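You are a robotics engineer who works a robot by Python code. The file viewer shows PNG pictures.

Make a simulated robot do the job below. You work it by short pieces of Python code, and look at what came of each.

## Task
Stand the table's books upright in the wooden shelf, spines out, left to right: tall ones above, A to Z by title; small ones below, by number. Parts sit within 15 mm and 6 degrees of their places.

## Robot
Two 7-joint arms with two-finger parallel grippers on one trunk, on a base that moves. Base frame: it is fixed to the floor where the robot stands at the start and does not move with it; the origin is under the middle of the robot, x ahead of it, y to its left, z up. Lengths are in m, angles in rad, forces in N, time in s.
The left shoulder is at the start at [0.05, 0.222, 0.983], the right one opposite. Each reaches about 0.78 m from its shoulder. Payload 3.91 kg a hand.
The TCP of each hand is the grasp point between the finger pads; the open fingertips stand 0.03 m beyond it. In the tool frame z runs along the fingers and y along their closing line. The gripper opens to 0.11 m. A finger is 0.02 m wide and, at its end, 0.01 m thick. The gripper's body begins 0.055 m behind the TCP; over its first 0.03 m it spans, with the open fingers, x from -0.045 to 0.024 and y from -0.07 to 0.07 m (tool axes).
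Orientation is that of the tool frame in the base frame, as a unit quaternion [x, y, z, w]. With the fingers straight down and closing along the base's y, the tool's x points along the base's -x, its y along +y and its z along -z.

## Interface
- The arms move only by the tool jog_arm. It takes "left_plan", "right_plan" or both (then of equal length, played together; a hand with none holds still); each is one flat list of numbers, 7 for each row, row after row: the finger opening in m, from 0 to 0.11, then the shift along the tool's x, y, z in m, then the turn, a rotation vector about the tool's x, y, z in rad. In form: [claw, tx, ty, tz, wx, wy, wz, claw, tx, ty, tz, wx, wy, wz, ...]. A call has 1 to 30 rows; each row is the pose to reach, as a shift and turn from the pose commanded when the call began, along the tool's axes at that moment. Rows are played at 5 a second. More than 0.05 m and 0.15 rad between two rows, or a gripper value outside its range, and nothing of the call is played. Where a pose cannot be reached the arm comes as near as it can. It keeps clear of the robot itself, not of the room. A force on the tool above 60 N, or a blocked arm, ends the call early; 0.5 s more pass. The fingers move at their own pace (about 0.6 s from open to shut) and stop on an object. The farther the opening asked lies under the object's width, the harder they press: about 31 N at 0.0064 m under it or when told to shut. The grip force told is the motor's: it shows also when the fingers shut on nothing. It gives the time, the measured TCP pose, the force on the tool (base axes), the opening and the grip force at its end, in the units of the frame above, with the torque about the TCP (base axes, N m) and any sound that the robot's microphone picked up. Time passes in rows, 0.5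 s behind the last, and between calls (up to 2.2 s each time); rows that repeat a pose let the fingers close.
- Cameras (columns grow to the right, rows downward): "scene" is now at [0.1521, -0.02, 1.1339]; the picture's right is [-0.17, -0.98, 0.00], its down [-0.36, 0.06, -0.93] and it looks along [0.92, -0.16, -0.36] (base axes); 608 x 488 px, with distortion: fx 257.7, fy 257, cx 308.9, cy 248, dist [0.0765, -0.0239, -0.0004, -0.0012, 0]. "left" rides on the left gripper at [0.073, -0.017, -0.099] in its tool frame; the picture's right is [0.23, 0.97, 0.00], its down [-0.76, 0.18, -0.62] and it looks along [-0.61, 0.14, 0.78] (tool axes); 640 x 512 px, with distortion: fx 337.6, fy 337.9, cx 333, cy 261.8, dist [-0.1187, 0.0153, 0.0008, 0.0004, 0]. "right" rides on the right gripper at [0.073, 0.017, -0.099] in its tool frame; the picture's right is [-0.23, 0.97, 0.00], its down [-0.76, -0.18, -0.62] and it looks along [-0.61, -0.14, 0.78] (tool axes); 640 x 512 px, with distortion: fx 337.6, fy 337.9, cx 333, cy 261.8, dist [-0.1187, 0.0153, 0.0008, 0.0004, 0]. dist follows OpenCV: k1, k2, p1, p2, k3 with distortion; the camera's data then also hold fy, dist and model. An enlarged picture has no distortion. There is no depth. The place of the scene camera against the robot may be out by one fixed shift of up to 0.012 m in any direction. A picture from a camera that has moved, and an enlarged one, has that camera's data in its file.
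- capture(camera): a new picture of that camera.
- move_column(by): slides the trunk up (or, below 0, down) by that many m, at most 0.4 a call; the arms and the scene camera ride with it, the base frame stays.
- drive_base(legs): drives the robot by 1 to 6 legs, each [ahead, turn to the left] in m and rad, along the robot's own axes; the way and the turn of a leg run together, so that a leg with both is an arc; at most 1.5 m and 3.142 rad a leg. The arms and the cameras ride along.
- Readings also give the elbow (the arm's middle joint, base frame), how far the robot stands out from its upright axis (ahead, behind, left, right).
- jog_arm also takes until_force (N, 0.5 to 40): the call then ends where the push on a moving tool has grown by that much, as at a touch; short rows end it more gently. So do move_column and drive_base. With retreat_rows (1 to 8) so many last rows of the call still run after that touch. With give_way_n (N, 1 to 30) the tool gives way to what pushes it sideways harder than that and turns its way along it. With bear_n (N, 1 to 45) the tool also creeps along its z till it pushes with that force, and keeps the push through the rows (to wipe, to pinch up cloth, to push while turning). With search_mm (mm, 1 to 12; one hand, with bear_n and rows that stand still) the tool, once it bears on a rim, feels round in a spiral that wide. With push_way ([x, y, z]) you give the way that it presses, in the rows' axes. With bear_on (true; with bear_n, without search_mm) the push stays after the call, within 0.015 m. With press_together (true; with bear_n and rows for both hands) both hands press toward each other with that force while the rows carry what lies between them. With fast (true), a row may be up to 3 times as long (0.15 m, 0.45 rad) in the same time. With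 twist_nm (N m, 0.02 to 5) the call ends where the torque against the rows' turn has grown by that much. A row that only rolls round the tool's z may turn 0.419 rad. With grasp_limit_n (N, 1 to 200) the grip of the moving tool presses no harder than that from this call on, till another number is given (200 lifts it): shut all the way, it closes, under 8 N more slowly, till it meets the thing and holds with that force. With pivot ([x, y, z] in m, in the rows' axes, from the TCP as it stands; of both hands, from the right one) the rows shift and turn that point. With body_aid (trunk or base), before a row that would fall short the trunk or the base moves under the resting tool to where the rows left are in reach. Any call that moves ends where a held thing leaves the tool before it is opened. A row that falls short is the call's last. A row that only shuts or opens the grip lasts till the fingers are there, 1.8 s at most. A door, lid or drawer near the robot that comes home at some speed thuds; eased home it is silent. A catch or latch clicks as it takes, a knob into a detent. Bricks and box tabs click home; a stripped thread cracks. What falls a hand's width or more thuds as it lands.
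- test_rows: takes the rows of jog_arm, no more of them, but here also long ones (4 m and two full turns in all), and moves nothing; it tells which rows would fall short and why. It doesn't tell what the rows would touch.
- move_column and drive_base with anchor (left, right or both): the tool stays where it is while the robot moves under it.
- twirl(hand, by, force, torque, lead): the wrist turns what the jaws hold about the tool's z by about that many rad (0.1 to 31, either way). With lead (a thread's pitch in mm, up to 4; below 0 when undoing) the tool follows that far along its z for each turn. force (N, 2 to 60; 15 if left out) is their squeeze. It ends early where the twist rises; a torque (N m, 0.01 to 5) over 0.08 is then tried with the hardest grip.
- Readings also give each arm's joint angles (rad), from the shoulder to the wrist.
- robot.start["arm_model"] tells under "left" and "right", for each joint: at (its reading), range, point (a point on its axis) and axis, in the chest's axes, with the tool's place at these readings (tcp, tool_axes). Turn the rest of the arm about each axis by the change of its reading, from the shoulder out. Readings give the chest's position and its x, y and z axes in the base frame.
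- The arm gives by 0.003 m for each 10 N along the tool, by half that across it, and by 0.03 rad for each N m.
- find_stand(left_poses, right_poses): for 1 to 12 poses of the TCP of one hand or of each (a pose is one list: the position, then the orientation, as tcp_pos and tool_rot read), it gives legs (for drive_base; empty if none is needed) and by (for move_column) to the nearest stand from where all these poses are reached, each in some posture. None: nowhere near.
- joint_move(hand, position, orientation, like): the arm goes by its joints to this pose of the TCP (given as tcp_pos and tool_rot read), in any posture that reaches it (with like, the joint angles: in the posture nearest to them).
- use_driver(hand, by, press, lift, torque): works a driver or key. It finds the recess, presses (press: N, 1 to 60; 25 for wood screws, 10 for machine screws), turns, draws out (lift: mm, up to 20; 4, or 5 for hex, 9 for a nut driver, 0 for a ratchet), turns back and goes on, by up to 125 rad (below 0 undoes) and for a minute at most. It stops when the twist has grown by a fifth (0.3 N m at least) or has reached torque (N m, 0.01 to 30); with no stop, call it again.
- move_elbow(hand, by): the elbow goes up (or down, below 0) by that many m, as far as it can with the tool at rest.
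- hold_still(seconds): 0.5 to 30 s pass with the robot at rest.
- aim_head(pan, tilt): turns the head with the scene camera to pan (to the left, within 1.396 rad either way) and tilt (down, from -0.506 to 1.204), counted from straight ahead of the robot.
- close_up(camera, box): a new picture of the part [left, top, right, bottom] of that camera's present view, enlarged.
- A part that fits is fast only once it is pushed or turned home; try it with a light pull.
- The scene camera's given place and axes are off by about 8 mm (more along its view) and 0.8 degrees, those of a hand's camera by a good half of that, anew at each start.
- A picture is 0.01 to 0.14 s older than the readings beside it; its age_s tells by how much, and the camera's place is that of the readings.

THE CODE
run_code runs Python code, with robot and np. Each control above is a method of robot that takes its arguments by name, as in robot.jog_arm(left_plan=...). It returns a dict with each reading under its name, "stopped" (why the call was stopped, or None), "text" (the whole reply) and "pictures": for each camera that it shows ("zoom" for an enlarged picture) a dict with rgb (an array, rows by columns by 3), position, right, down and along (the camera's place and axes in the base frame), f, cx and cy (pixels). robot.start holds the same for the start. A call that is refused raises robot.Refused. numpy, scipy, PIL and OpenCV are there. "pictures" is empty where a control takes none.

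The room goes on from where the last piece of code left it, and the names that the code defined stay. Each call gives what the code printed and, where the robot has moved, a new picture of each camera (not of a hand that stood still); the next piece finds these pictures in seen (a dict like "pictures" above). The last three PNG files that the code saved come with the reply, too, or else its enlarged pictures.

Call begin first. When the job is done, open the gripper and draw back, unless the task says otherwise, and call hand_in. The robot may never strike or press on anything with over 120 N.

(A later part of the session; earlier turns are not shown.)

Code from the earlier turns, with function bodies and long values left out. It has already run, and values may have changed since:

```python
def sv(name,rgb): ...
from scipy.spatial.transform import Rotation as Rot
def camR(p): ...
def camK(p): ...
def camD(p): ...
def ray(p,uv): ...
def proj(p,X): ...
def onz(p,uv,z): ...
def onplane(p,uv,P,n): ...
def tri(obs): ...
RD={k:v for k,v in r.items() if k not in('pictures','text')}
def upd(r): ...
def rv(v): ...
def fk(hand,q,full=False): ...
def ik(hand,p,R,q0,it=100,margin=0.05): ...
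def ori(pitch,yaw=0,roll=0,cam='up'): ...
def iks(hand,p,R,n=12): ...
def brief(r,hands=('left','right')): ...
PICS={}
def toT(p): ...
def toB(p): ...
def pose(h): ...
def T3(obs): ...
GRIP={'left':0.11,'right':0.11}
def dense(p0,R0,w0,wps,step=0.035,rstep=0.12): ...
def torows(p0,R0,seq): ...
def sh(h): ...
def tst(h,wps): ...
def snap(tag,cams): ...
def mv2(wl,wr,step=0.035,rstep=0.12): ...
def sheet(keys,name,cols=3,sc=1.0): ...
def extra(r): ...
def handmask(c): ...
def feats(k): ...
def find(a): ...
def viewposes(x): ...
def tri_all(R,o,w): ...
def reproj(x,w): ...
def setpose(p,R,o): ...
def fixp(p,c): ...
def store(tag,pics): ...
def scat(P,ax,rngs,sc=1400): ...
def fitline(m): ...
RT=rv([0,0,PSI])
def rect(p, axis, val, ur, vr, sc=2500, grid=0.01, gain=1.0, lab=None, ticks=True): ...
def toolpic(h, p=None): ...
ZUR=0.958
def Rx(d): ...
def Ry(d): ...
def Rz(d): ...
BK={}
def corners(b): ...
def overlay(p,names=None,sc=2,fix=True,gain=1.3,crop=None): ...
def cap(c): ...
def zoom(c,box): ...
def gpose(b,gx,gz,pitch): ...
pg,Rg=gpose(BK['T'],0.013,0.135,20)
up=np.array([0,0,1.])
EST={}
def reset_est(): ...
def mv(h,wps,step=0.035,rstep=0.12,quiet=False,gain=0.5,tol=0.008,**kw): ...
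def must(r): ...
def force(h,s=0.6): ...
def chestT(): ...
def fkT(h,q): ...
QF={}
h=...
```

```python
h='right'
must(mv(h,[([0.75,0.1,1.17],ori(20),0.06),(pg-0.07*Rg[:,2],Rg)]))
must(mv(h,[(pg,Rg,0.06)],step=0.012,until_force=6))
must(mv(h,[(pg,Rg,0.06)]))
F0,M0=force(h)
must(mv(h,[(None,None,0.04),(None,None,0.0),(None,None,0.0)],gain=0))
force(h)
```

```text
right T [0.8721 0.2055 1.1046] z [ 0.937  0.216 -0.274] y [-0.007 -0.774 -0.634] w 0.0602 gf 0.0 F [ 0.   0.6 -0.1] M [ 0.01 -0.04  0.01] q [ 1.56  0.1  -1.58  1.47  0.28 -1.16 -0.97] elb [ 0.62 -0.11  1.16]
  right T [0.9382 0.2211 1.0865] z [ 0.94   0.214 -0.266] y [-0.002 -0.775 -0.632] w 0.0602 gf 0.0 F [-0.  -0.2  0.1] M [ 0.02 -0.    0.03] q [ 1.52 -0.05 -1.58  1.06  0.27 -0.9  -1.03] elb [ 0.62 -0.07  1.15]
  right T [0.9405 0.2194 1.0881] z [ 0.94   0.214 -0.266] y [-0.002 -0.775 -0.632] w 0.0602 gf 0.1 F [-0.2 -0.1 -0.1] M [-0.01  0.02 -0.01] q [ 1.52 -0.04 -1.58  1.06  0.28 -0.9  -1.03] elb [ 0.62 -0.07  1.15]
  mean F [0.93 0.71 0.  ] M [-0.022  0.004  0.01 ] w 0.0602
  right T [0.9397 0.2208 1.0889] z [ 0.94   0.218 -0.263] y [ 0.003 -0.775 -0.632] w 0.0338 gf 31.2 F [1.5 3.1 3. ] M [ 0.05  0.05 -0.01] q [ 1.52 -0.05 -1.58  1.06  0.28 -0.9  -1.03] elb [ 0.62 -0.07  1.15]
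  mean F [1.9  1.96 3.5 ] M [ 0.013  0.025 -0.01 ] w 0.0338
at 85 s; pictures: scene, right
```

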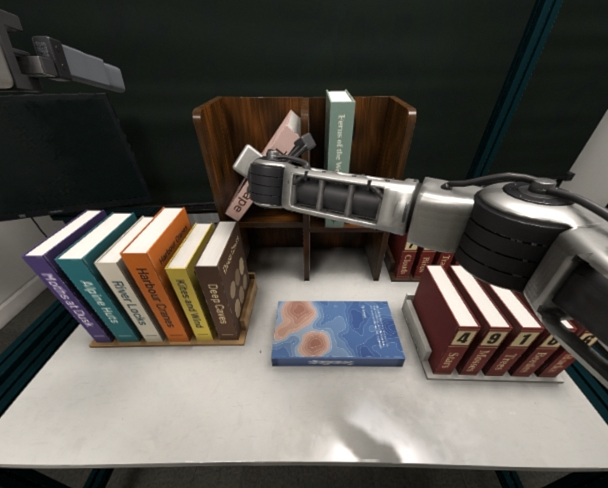

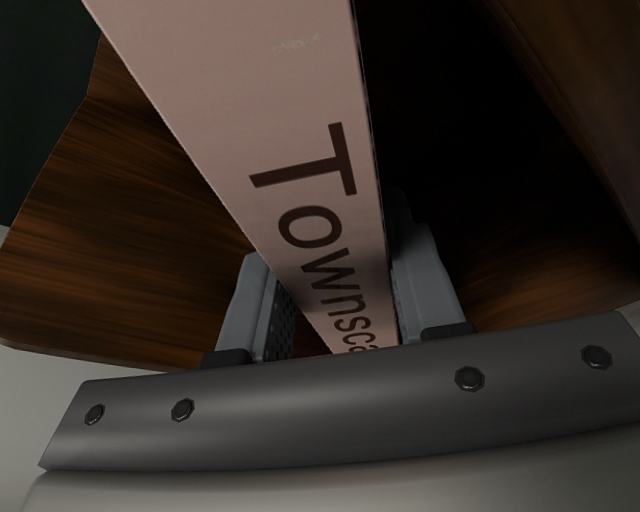

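```python
HELD={}
def attach(h,n,pt=None,Rt=None):
    if pt is None: pt,Rt=EST[h]
    b=BK[n]; HELD[h]=(n,Rt.T@(b['o']-pt),Rt.T@b['R'])
def toolfor(h,o,R=np.eye(3)):
    n,ot,Rb=HELD[h]; Rt=R@Rb.T; return np.array(o,float)-Rt@ot,Rt
def sync(h):
    n,ot,Rb=HELD[h]; p,R=pose(h); BK[n]['o']=p+R@ot; BK[n]['R']=R@Rb
    e=Rot.from_matrix(BK[n]['R']).as_euler('xyz',degrees=True); print('  book',n,BK[n]['o'].round(4),'rpy',e.round(2))
BK['T']['d']=(0.143,0.034,0.236); BK['T']['o']=np.array([0.926,0.305,0.9845])
attach(h,'T'); PICS['t0']=cap('right')
def Tpose(a,zmin):
    R=Rx(a); hz=(0.236*np.cos(np.radians(a))+0.034*np.sin(np.radians(a)))/2
    c=np.array([0.926,0.2305,zmin+hz]); return toolfor(h,c-R@np.array([0,0,0.118]),R)
must(mv(h,[Tpose(37,0.976),Tpose(34,0.980),Tpose(30,0.983)],step=0.01,rstep=0.04,gain=0.3))
force(h)
must(mv(h,[Tpose(20,0.986),Tpose(10,0.988),Tpose(0,0.990)],step=0.01,rstep=0.06))
force(h); sync(h)
PICS['t1']=cap('right')
sv('a.png',overlay(cap('left'),['T'])); sv('b.png',np.hstack([PICS['t0']['rgb'],PICS['t1']['rgb']]))
```

```text
right T [0.94   0.2212 1.1079] z [ 0.94   0.172 -0.295] y [-0.    -0.864 -0.503] w 0.0338 gf 31.1 F [-0.7 -0.1 -1.2] M [0.   0.13 0.01] q [ 1.59 -0.08 -1.6   1.02  0.39 -0.95 -1.21] elb [ 0.61 -0.06  1.17]
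  mean F [-0.91  0.55 -2.5 ] M [-0.017  0.12  -0.03 ] w 0.0338
  right T [0.9389 0.23   1.1247] z [ 0.939  0.001 -0.343] y [-0.001 -1.    -0.005] w 0.0338 gf 31.1 F [-0.9 -0.6 -2.4] M [-0.    0.11  0.  ] q [ 1.7  -0.25 -1.72  0.81  0.59 -1.06 -1.71] elb [ 0.6  -0.01  1.2 ]
  mean F [-0.09  0.29 -2.1 ] M [-0.007  0.123  0.01 ] w 0.0338
  book T [0.9267 0.2322 0.9907] rpy [-0.06 -0.31  0.1 ]
at 90 s; pictures: scene, right, a.png, b.png
```

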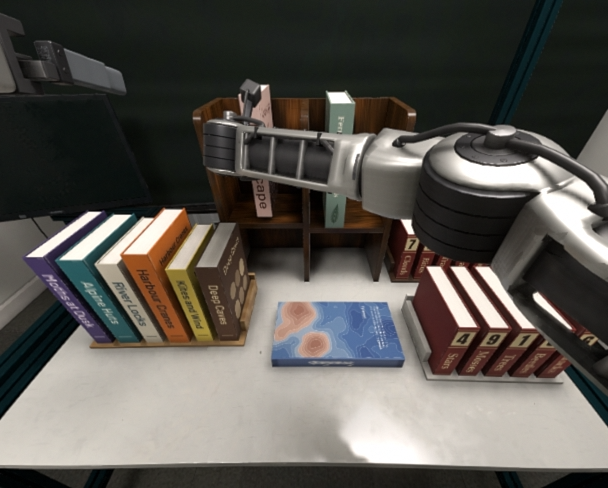

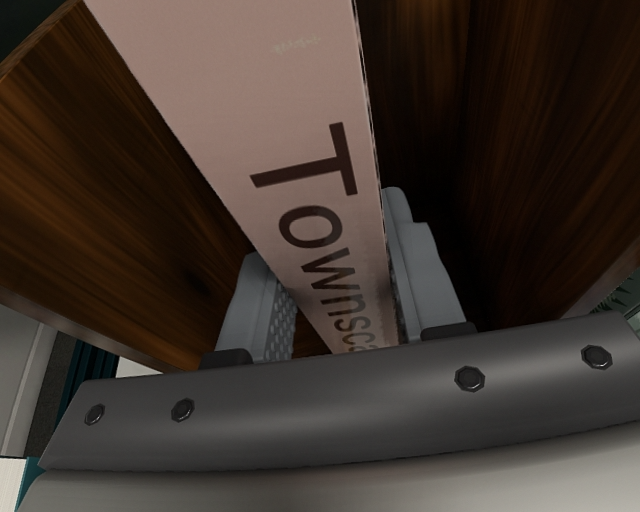

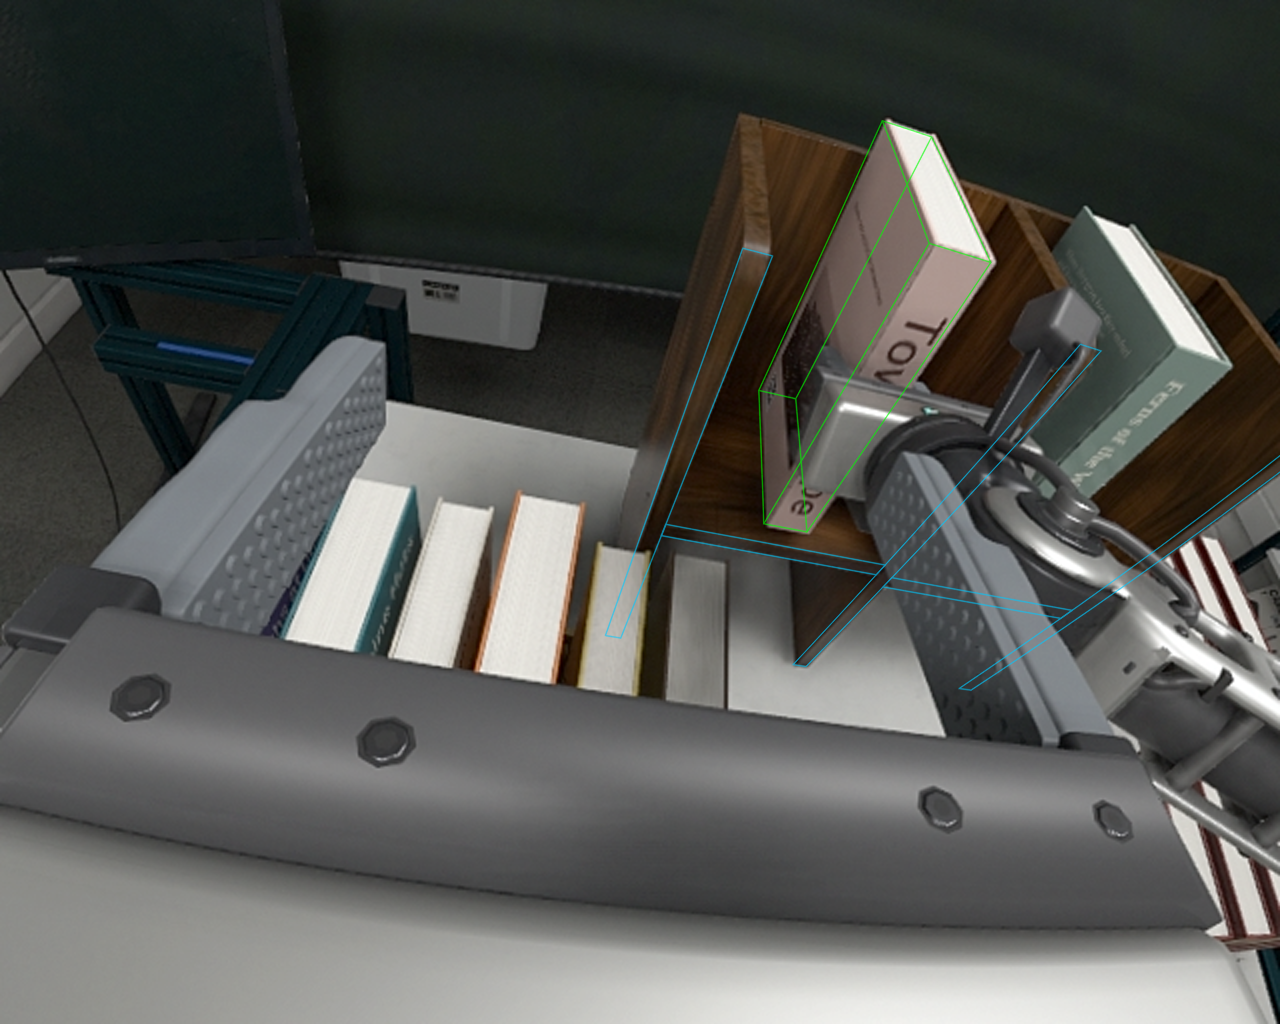

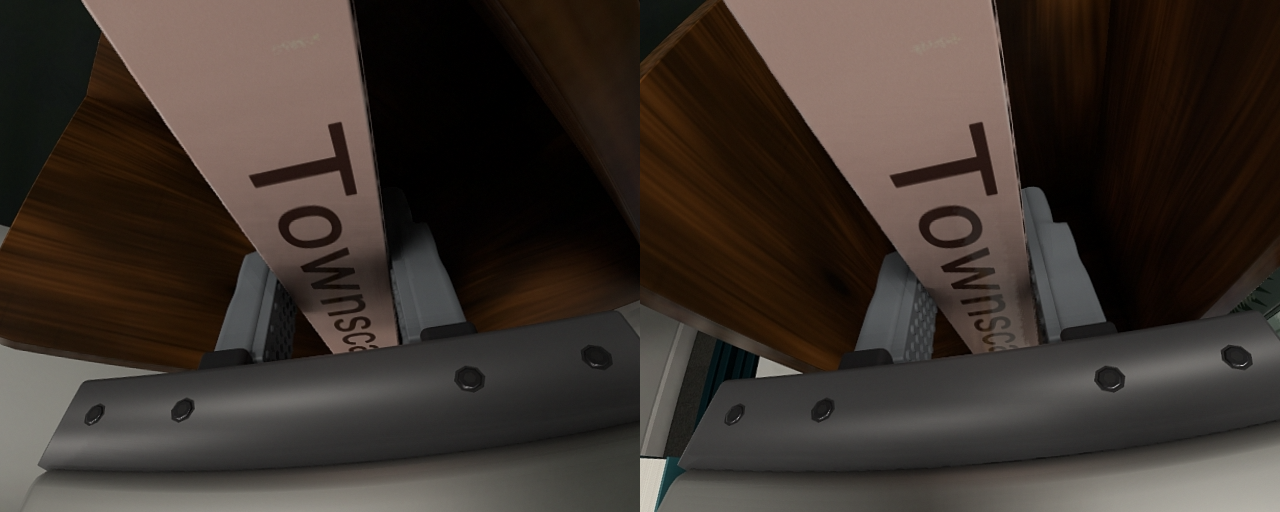

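```python
must(mv(h,[toolfor(h,[0.752,0.215,0.992]),toolfor(h,[0.752,-0.022,0.972])],step=0.03))
must(mv(h,[toolfor(h,[0.765,-0.022,0.966])]))
sync(h)
sv('a.png',overlay(zoom('scene',[300,80,480,260]),['T'],sc=2))
```

```text
right T [ 0.7671 -0.0226  1.1074] z [ 0.94  -0.    -0.341] y [ 0.001 -1.     0.003] w 0.0338 gf 30.7 F [ 0.3 -0.7 -3.3] M [-0.04  0.12 -0.01] q [ 1.84  0.79 -1.84  2.28  0.42 -1.4  -1.44] elb [ 0.54 -0.3   1.22]
  right T [ 0.7784 -0.0246  1.1001] z [ 0.94  -0.001 -0.342] y [-0.001 -1.     0.002] w 0.0338 gf 31.1 F [ 0.   0.3 -2.4] M [0.02 0.08 0.03] q [ 1.83  0.78 -1.85  2.24  0.4  -1.37 -1.44] elb [ 0.54 -0.3   1.22]
  book T [ 0.7646 -0.0242  0.9656] rpy [-0.04  0.02  0.01]
at 94 s; pictures: scene, right, a.png
```

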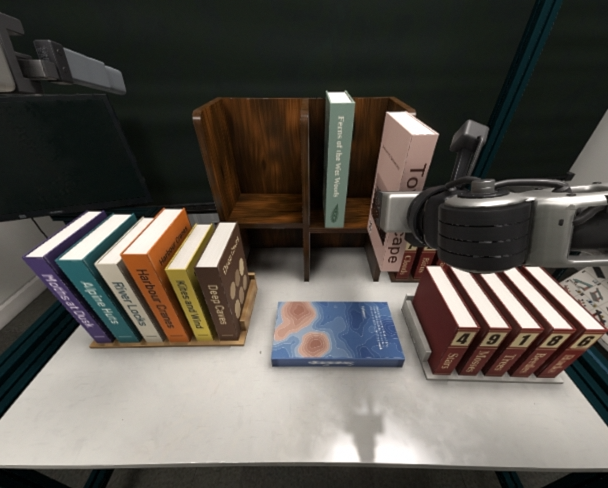

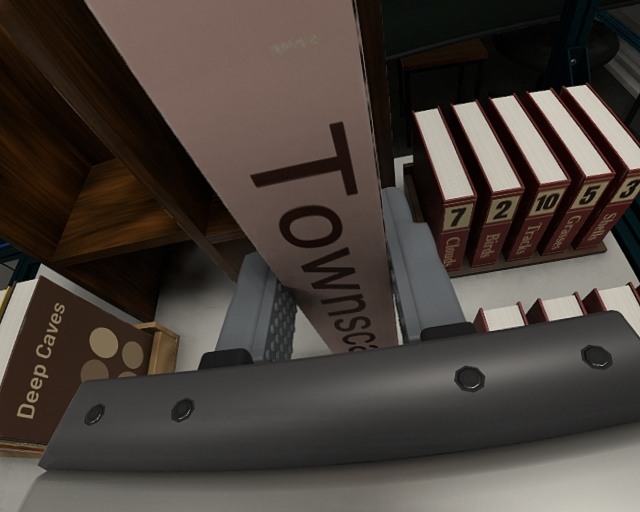

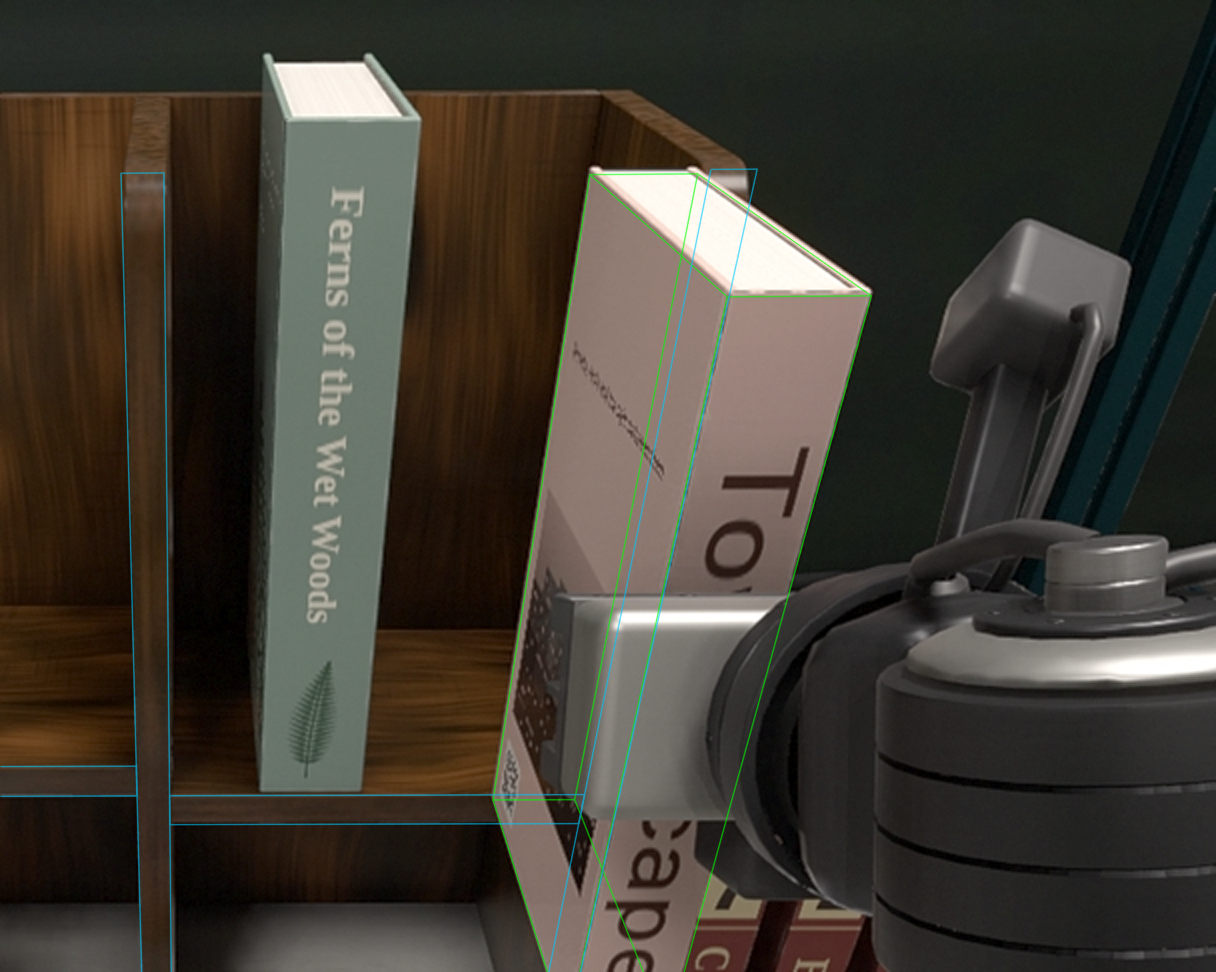

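```python
must(mv(h,[toolfor(h,[0.872,-0.025,0.965])],step=0.01,until_force=4)); sync(h)
for y in(-0.029,-0.031,-0.032,-0.033,-0.034):
    must(mv(h,[toolfor(h,[0.872,y,0.963])],quiet=True,gain=0.3)); sync(h); F,M=force(h)
    if F[1]>1.5 or abs(M[2])>0.08: break
sv('a.png',overlay(zoom('scene',[300,80,480,260]),['T'],sc=2))
```

```text
right T [ 0.8867 -0.0251  1.0997] z [ 0.94  -0.004 -0.341] y [-0.004 -1.     0.002] w 0.0338 gf 30.8 F [-0.7 -0.2 -3.1] M [-0.03  0.13  0.03] q [ 1.77  0.65 -1.83  1.79  0.43 -1.08 -1.56] elb [ 0.56 -0.27  1.21]
  book T [ 0.8731 -0.0247  0.9652] rpy [-0.06 -0.05 -0.16]
  book T [ 0.8714 -0.0282  0.9643] rpy [-0.03 -0.05 -0.  ]
  mean F [-0.48 -0.47 -1.7 ] M [-0.004  0.146 -0.03 ] w 0.0338
  book T [ 0.8718 -0.03    0.9635] rpy [-0.06 -0.05 -0.16]
  mean F [-0.95  0.02 -2.3 ] M [0.015 0.12  0.01 ] w 0.0338
  book T [ 0.8725 -0.0325  0.9642] rpy [-0.03 -0.05 -0.  ]
  mean F [-0.15  0.48 -1.4 ] M [-0.011  0.101  0.   ] w 0.0338
  book T [ 0.8718 -0.0332  0.962 ] rpy [-0.04  0.02  0.01]
  mean F [-0.29  1.27 -1.6 ] M [0.033 0.063 0.02 ] w 0.0338
  book T [ 0.8724 -0.0317  0.9627] rpy [-0.06  0.11  0.  ]
  mean F [ 0.04  2.21 -2.1 ] M [0.024 0.123 0.1  ] w 0.0338
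at 104 s; pictures: scene, right, a.png
```

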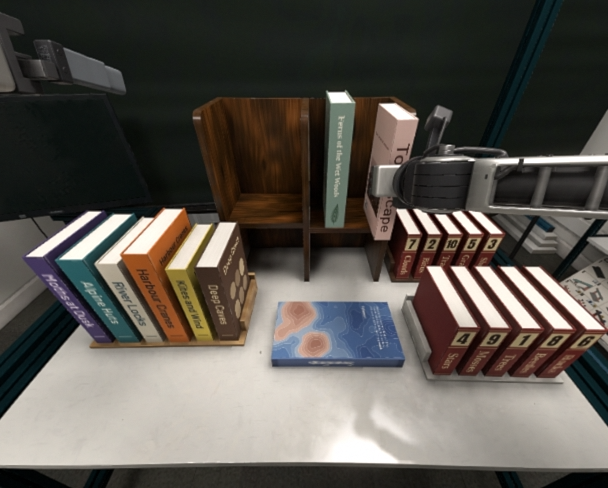

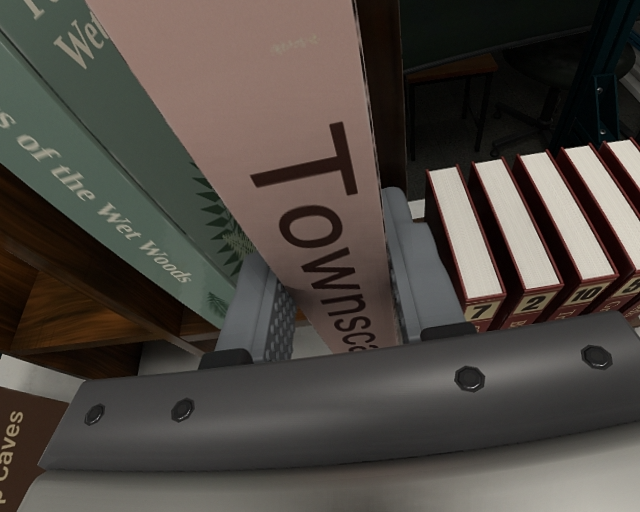

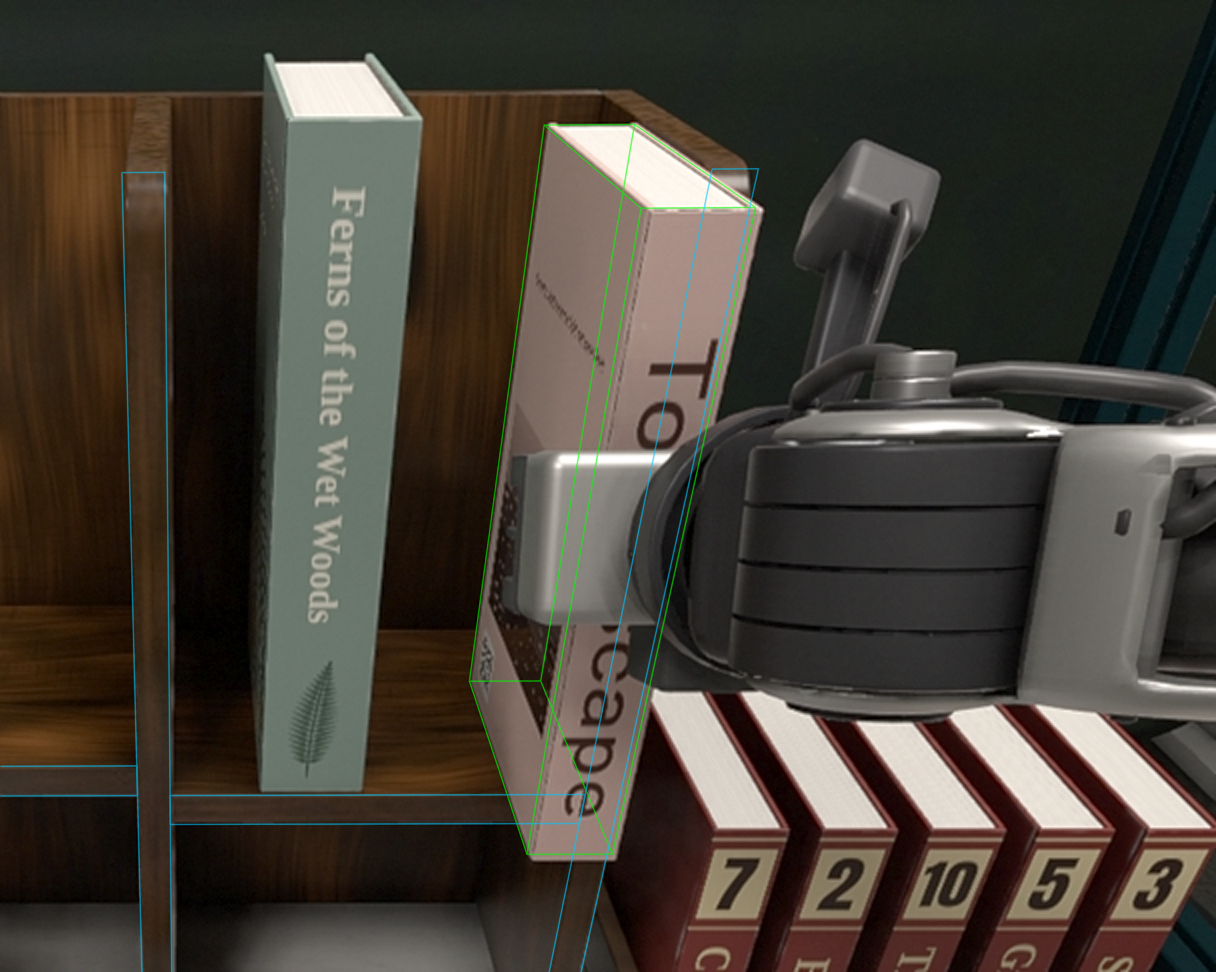

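```python
def rel(h,d,w=None,**kw):
    p,R=EST[h]; return mv(h,[(p+np.array(d,float),R,w)],**kw)
rel(h,[0,0.001,0],gain=0.2,quiet=True)
r=rel(h,[0,0,-0.009],step=0.0007,until_force=2.0); sync(h); force(h)
```

```text
note: stopped in row 6 (right hand): the force on the tool changed by as much as was asked; the commanded pose now lies on the row's line, as far along as the tool got
  !! stopped stopped in row 6 (right hand): the force on the tool changed by as much as was asked; the commanded pose now lies on the row's line, as far along as the tool got err 0.0075 0.002
  right T [ 0.8852 -0.0342  1.0957] z [ 0.94  -0.001 -0.341] y [-0.001 -1.     0.002] w 0.0338 gf 30.6 F [-0.2  0.2  0. ] M [0.03 0.08 0.05] q [ 1.76  0.68 -1.84  1.81  0.41 -1.07 -1.56] elb [ 0.56 -0.28  1.21]
  book T [ 0.8715 -0.0338  0.9612] rpy [-0.03 -0.05 -0.  ]
  mean F [ 0.38  0.12 -0.3 ] M [0.039 0.044 0.06 ] w 0.0338
at 107 s; pictures: scene
```

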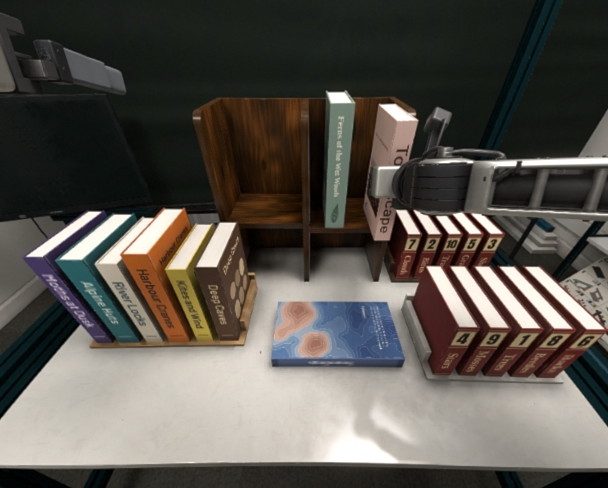

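```python
rel(h,[0,0,-0.0007],gain=0.2,quiet=True); force(h)
def release(h,t,back=0.06,extra_w=0.014):
    p,R=EST[h]; sync(h)
    must(mv(h,[(p,R,t+0.004),(p,R,t+0.004),(p,R,t+extra_w),(p,R,t+extra_w)],quiet=True,gain=0.3))
    HELD.pop(h)
    must(rel(h,[-back,0,0],step=0.015))
release(h,0.034)
BK['T']['o'][2]=0.958; BK['T']['R']=np.eye(3)
sv('a.png',overlay(cap('right'),['T']))
```

```text
mean F [-0.53  0.67  0.1 ] M [0.011 0.066 0.02 ] w 0.0338
  book T [ 0.8715 -0.0337  0.9612] rpy [-0.03 -0.05 -0.  ]
  right T [ 0.8253 -0.0347  1.0955] z [ 0.942 -0.001 -0.337] y [-0.001 -1.     0.001] w 0.0478 gf 0.0 F [-0.9  0.  -0.3] M [ 0.01  0.01 -0.01] q [ 1.77  0.78 -1.83  2.06  0.38 -1.23 -1.51] elb [ 0.54 -0.3   1.21]
at 110 s; pictures: scene, right, a.png
```

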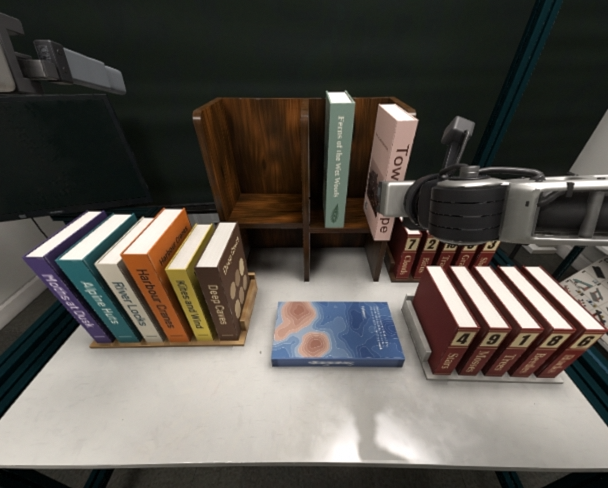

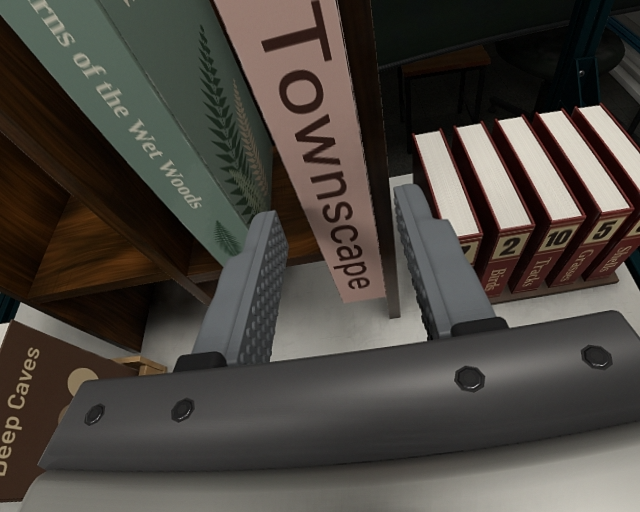

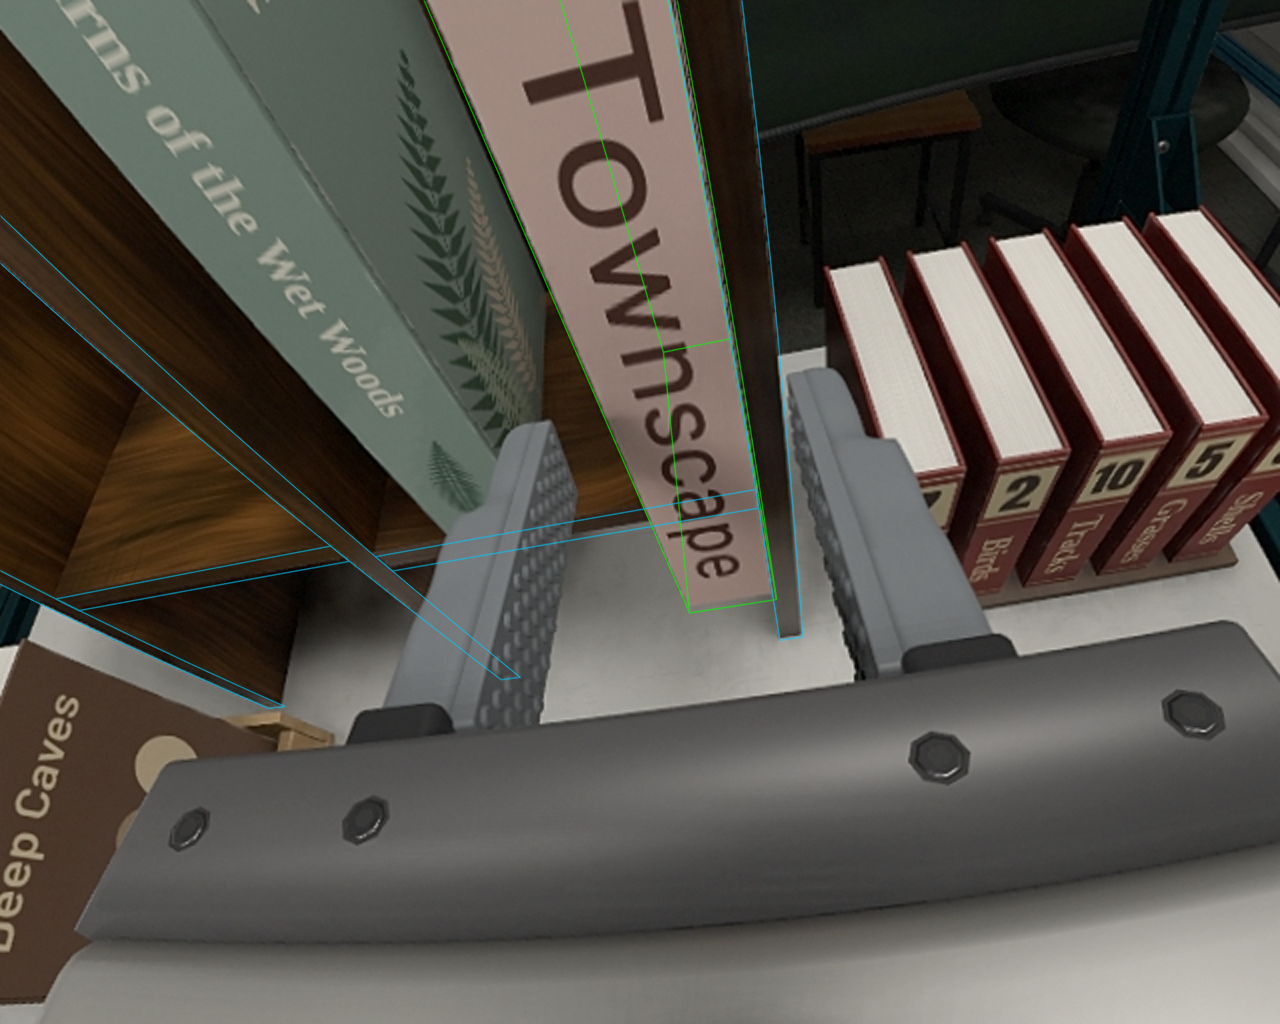

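```python
def pushin(h,n,zf,xs=0.929,pitch=20,hz=0.045,y=None,lim=7,yaw=0):
    b=BK[n]; R=ori(pitch,yaw); off=0.029*R[:,2]+0.0095*R[:,0]*(1 if pitch>0 else 0); y=b['o'][1] if y is None else y
    tip=lambda x: np.array([x,y,zf+hz])-off
    p,R0=EST[h]; x0=b['o'][0]
    must(mv(h,[(tip(x0-0.022),R,0.004),(tip(x0-0.012),R,0.004)],step=0.025,quiet=True))
    must(mv(h,[(tip(x0-0.006),R,0.004)],quiet=True))
    r=mv(h,[(tip(xs),R,0.004)],step=0.004,until_force=lim,gain=0.3)
    b['o']=np.array([pose(h)[0][0]+off[0],y,zf]); b['R']=np.eye(3); print('  spine now',b['o'].round(4))
    ok=r['ok']; must(rel(h,[-0.06,0,0.02],step=0.02,quiet=True)); return ok
pushin(h,'T',ZUR,y=-0.0335)
must(mv(h,[([0.80,0.068,1.10],ori(20),0.07)]))
sv('a.png',overlay(cap('right'),['T','F']))
```

```text
note: stopped in row 16 (right hand): the force on the tool changed by as much as was asked; the commanded pose now lies on the row's line, as far along as the tool got
  !! stopped stopped in row 16 (right hand): the force on the tool changed by as much as was asked; the commanded pose now lies on the row's line, as far along as the tool got err 0.0087 0.004
  right T [ 0.89   -0.0316  1.0038] z [ 0.939  0.002 -0.343] y [ 0.001 -1.    -0.004] w 0.0034 gf 0.0 F [-1.8  0.2  0.4] M [0.03 0.01 0.02] q [ 1.57  0.64 -1.89  1.73  0.18 -1.03 -1.4 ] elb [ 0.57 -0.27  1.16]
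  spine now [ 0.9205 -0.0335  0.958 ]
  right T [0.7998 0.0691 1.1001] z [ 0.939 -0.    -0.344] y [ 0.001 -1.     0.003] w 0.0701 gf 0.0 F [-1.2 -0.3 -0.7] M [ 0.02 -0.02 -0.02] q [ 1.73  0.45 -1.74  2.01  0.43 -1.49 -1.44] elb [ 0.59 -0.22  1.21]
at 118 s; pictures: scene, right, a.png
```

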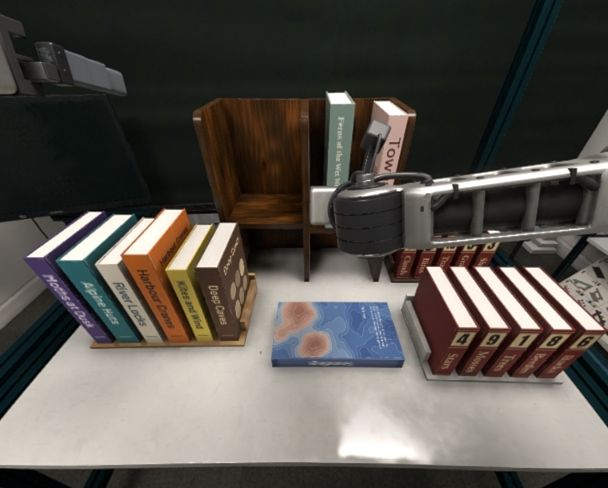

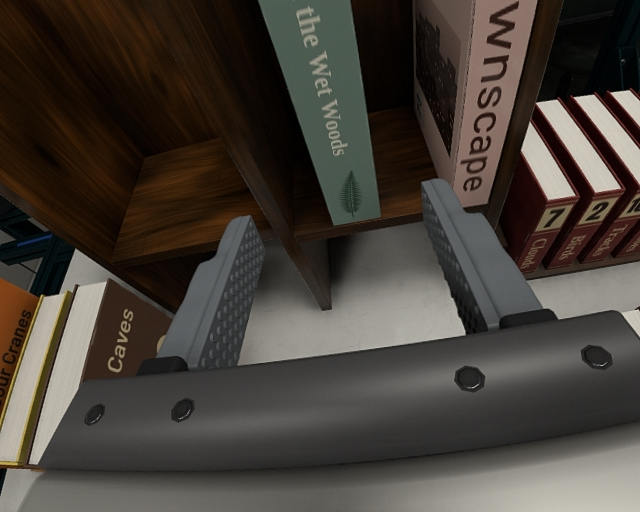

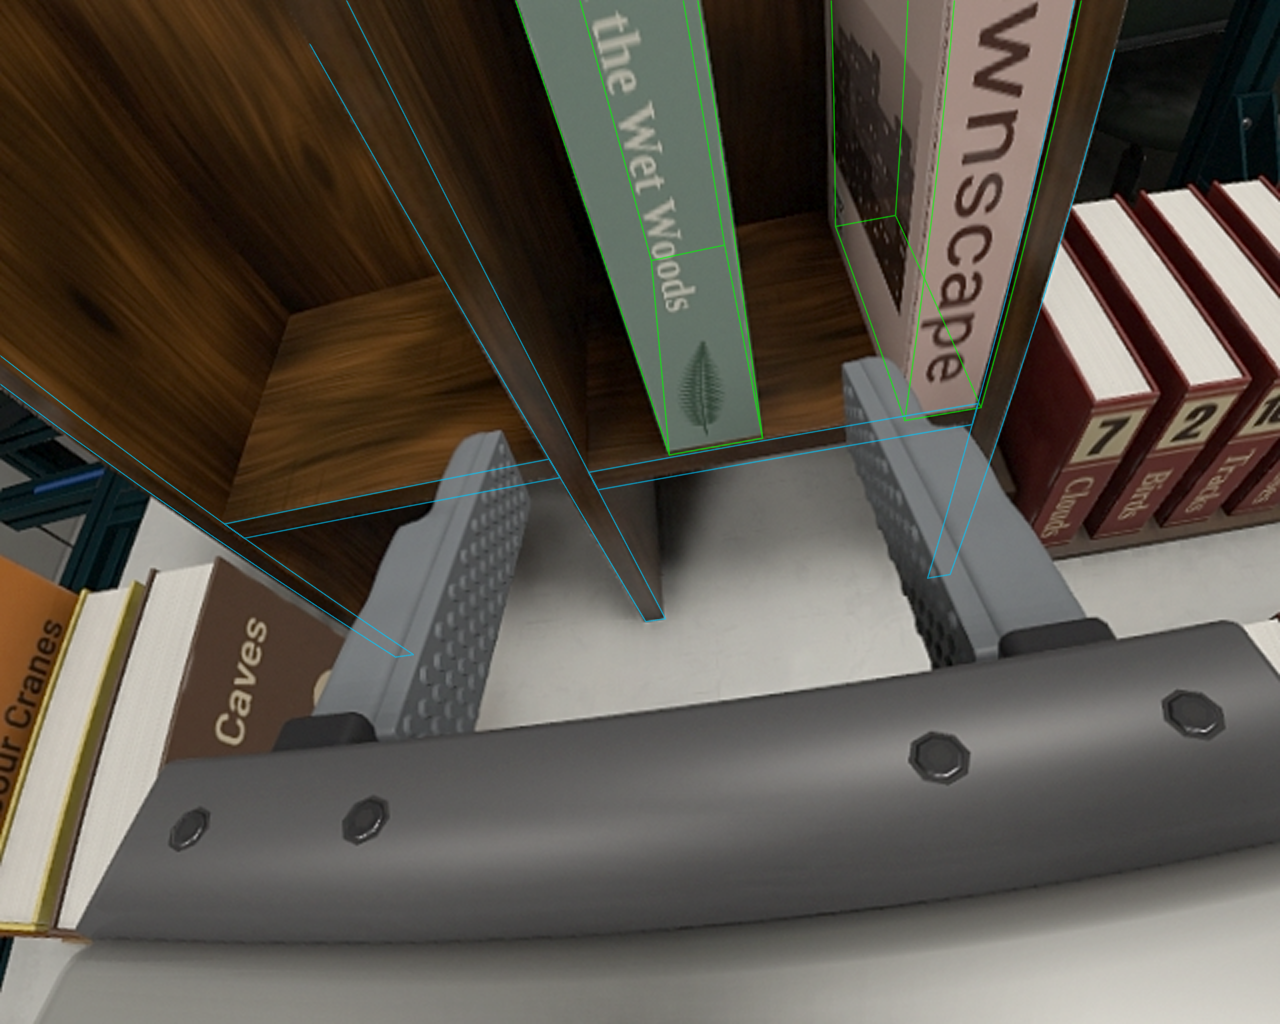

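```python
z=zoom('scene',[315,80,425,150]); sv('a.png',overlay(z,['T','F'],sc=2,gain=1.6))
sv('b.png',rect(z,'z',1.196,(0.15,-0.09),(1.12,0.89),sc=4000,gain=1.6))
sv('c.png',rect(cap('right'),'z',0.958,(0.15,-0.09),(1.12,0.89),sc=4000,gain=2))
```

```text
at 118 s; pictures: a.png, b.png, c.png
```

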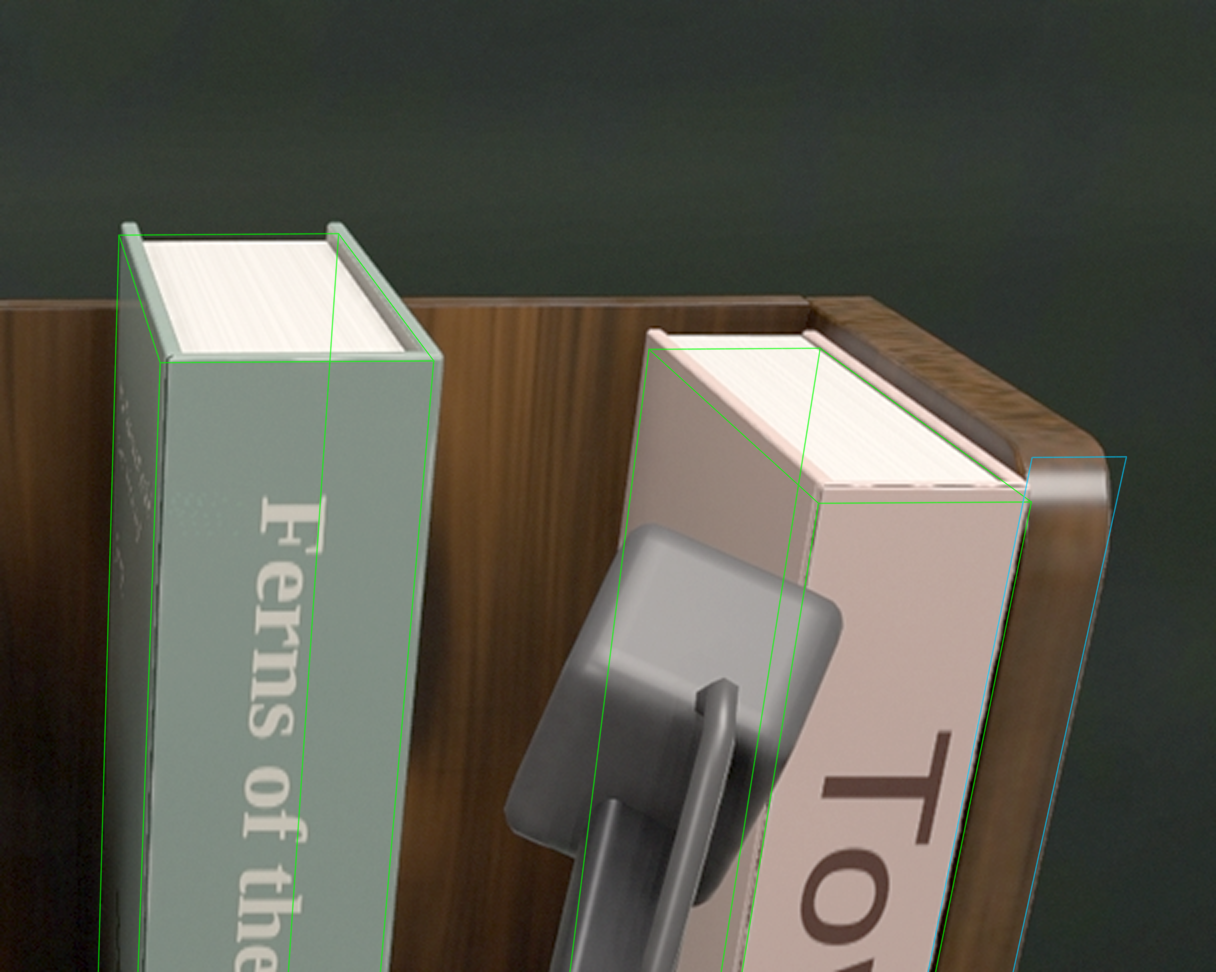

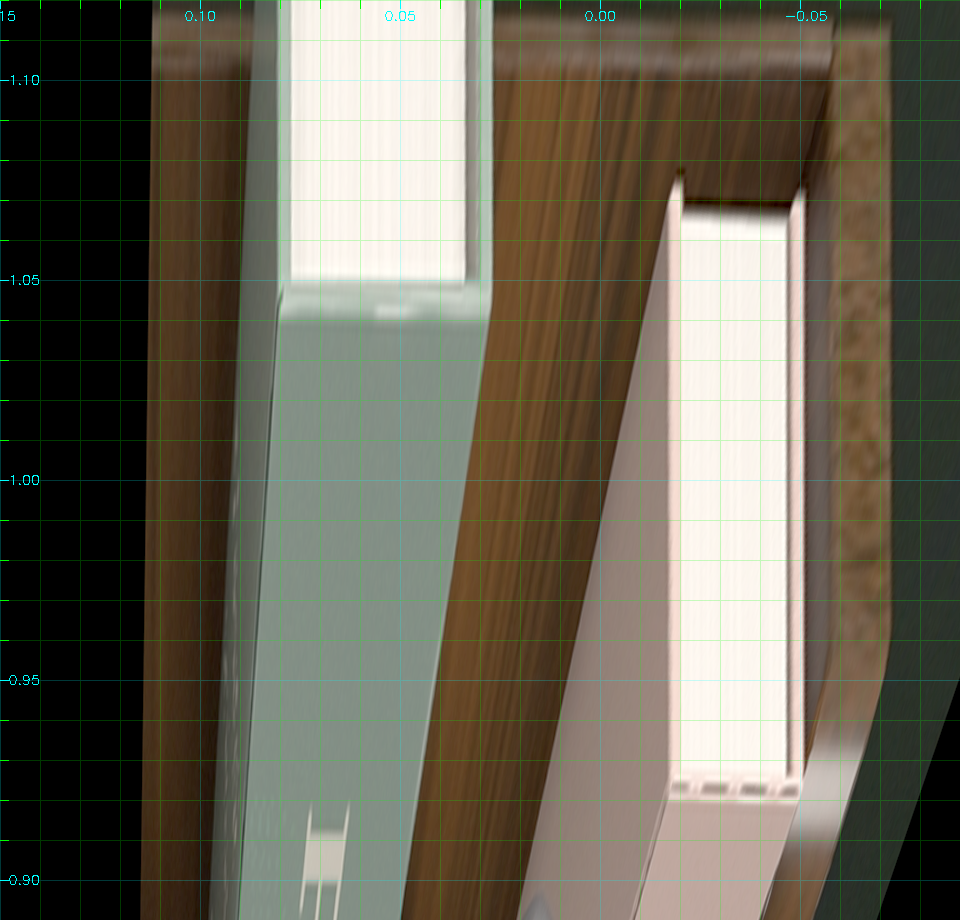

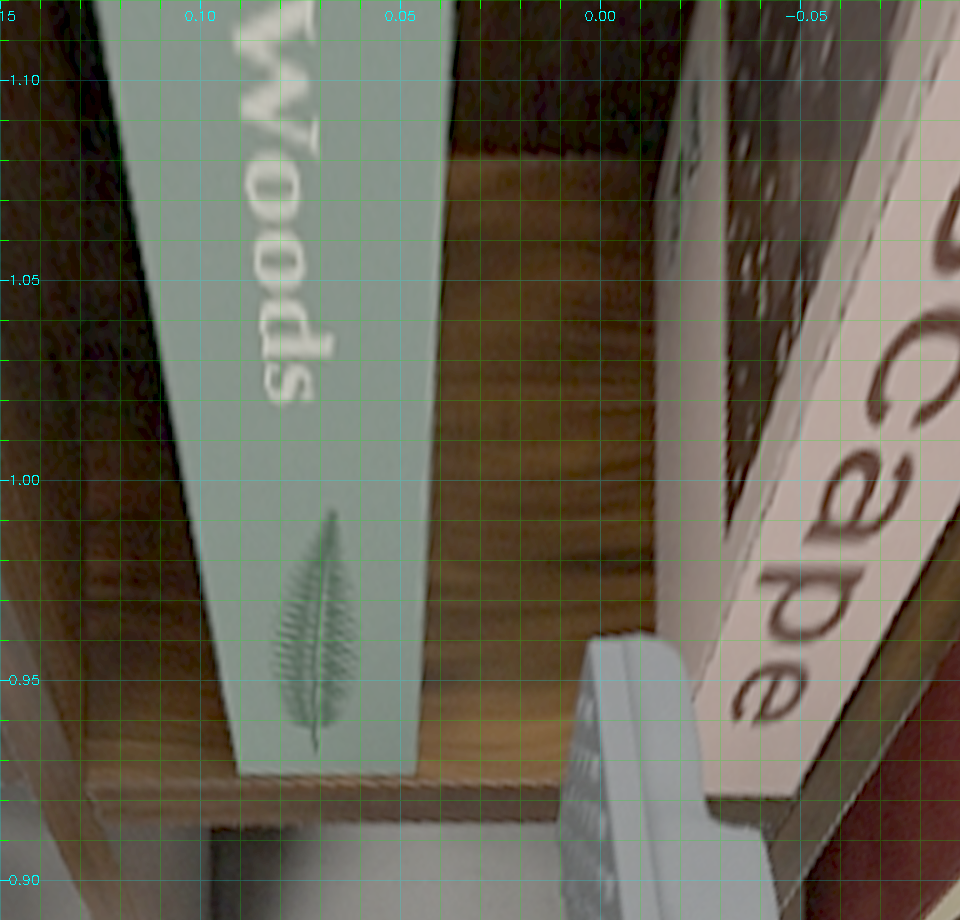

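```python
R=ori(20); off=0.029*R[:,2]+0.0095*R[:,0]; tip=lambda x: np.array([x,-0.031,ZUR+0.045])-off
must(mv(h,[([0.82,0.0,1.05],R,0.004),(tip(0.90),R,0.004)],step=0.025,quiet=True))
for x in(0.915,0.919,0.921,0.923,0.925,0.927,0.929):
    mv(h,[(tip(x),R,0.004)],gain=0.15,quiet=True); print(x,(pose(h)[0]+off).round(4)); F,M=force(h)
    if F[0]<-6: break
sv('a.png',overlay(cap('right'),['T']))
```

```text
0.915 [ 0.9145 -0.0324  1.0027]
  mean F [-0.13  0.07 -0.8 ] M [-0.007 -0.013  0.03 ] w 0.0039
0.919 [ 0.92   -0.0303  1.002 ]
  mean F [-0.58 -0.5  -0.4 ] M [-0.016 -0.016  0.   ] w 0.0039
0.921 [ 0.9196 -0.0328  1.0019]
  mean F [-3.53 -1.11  0.4 ] M [-0.01  -0.035 -0.01 ] w 0.0039
0.923 [ 0.9229 -0.0292  1.0021]
  mean F [-0.01 -0.32 -0.7 ] M [-0.013  0.007  0.   ] w 0.0039
0.925 [ 0.9248 -0.0313  1.0033]
  mean F [-0.69  0.2   0.  ] M [ 0.004  0.022 -0.01 ] w 0.0039
0.927 [ 0.9279 -0.0323  1.0029]
  mean F [-0.98 -0.2   1.  ] M [-0.004 -0.054  0.05 ] w 0.0039
0.929 [ 0.9294 -0.0314  1.0016]
  mean F [0.01 0.63 0.5 ] M [-0.029 -0.009 -0.06 ] w 0.0039
at 128 s; pictures: scene, right, a.png
```

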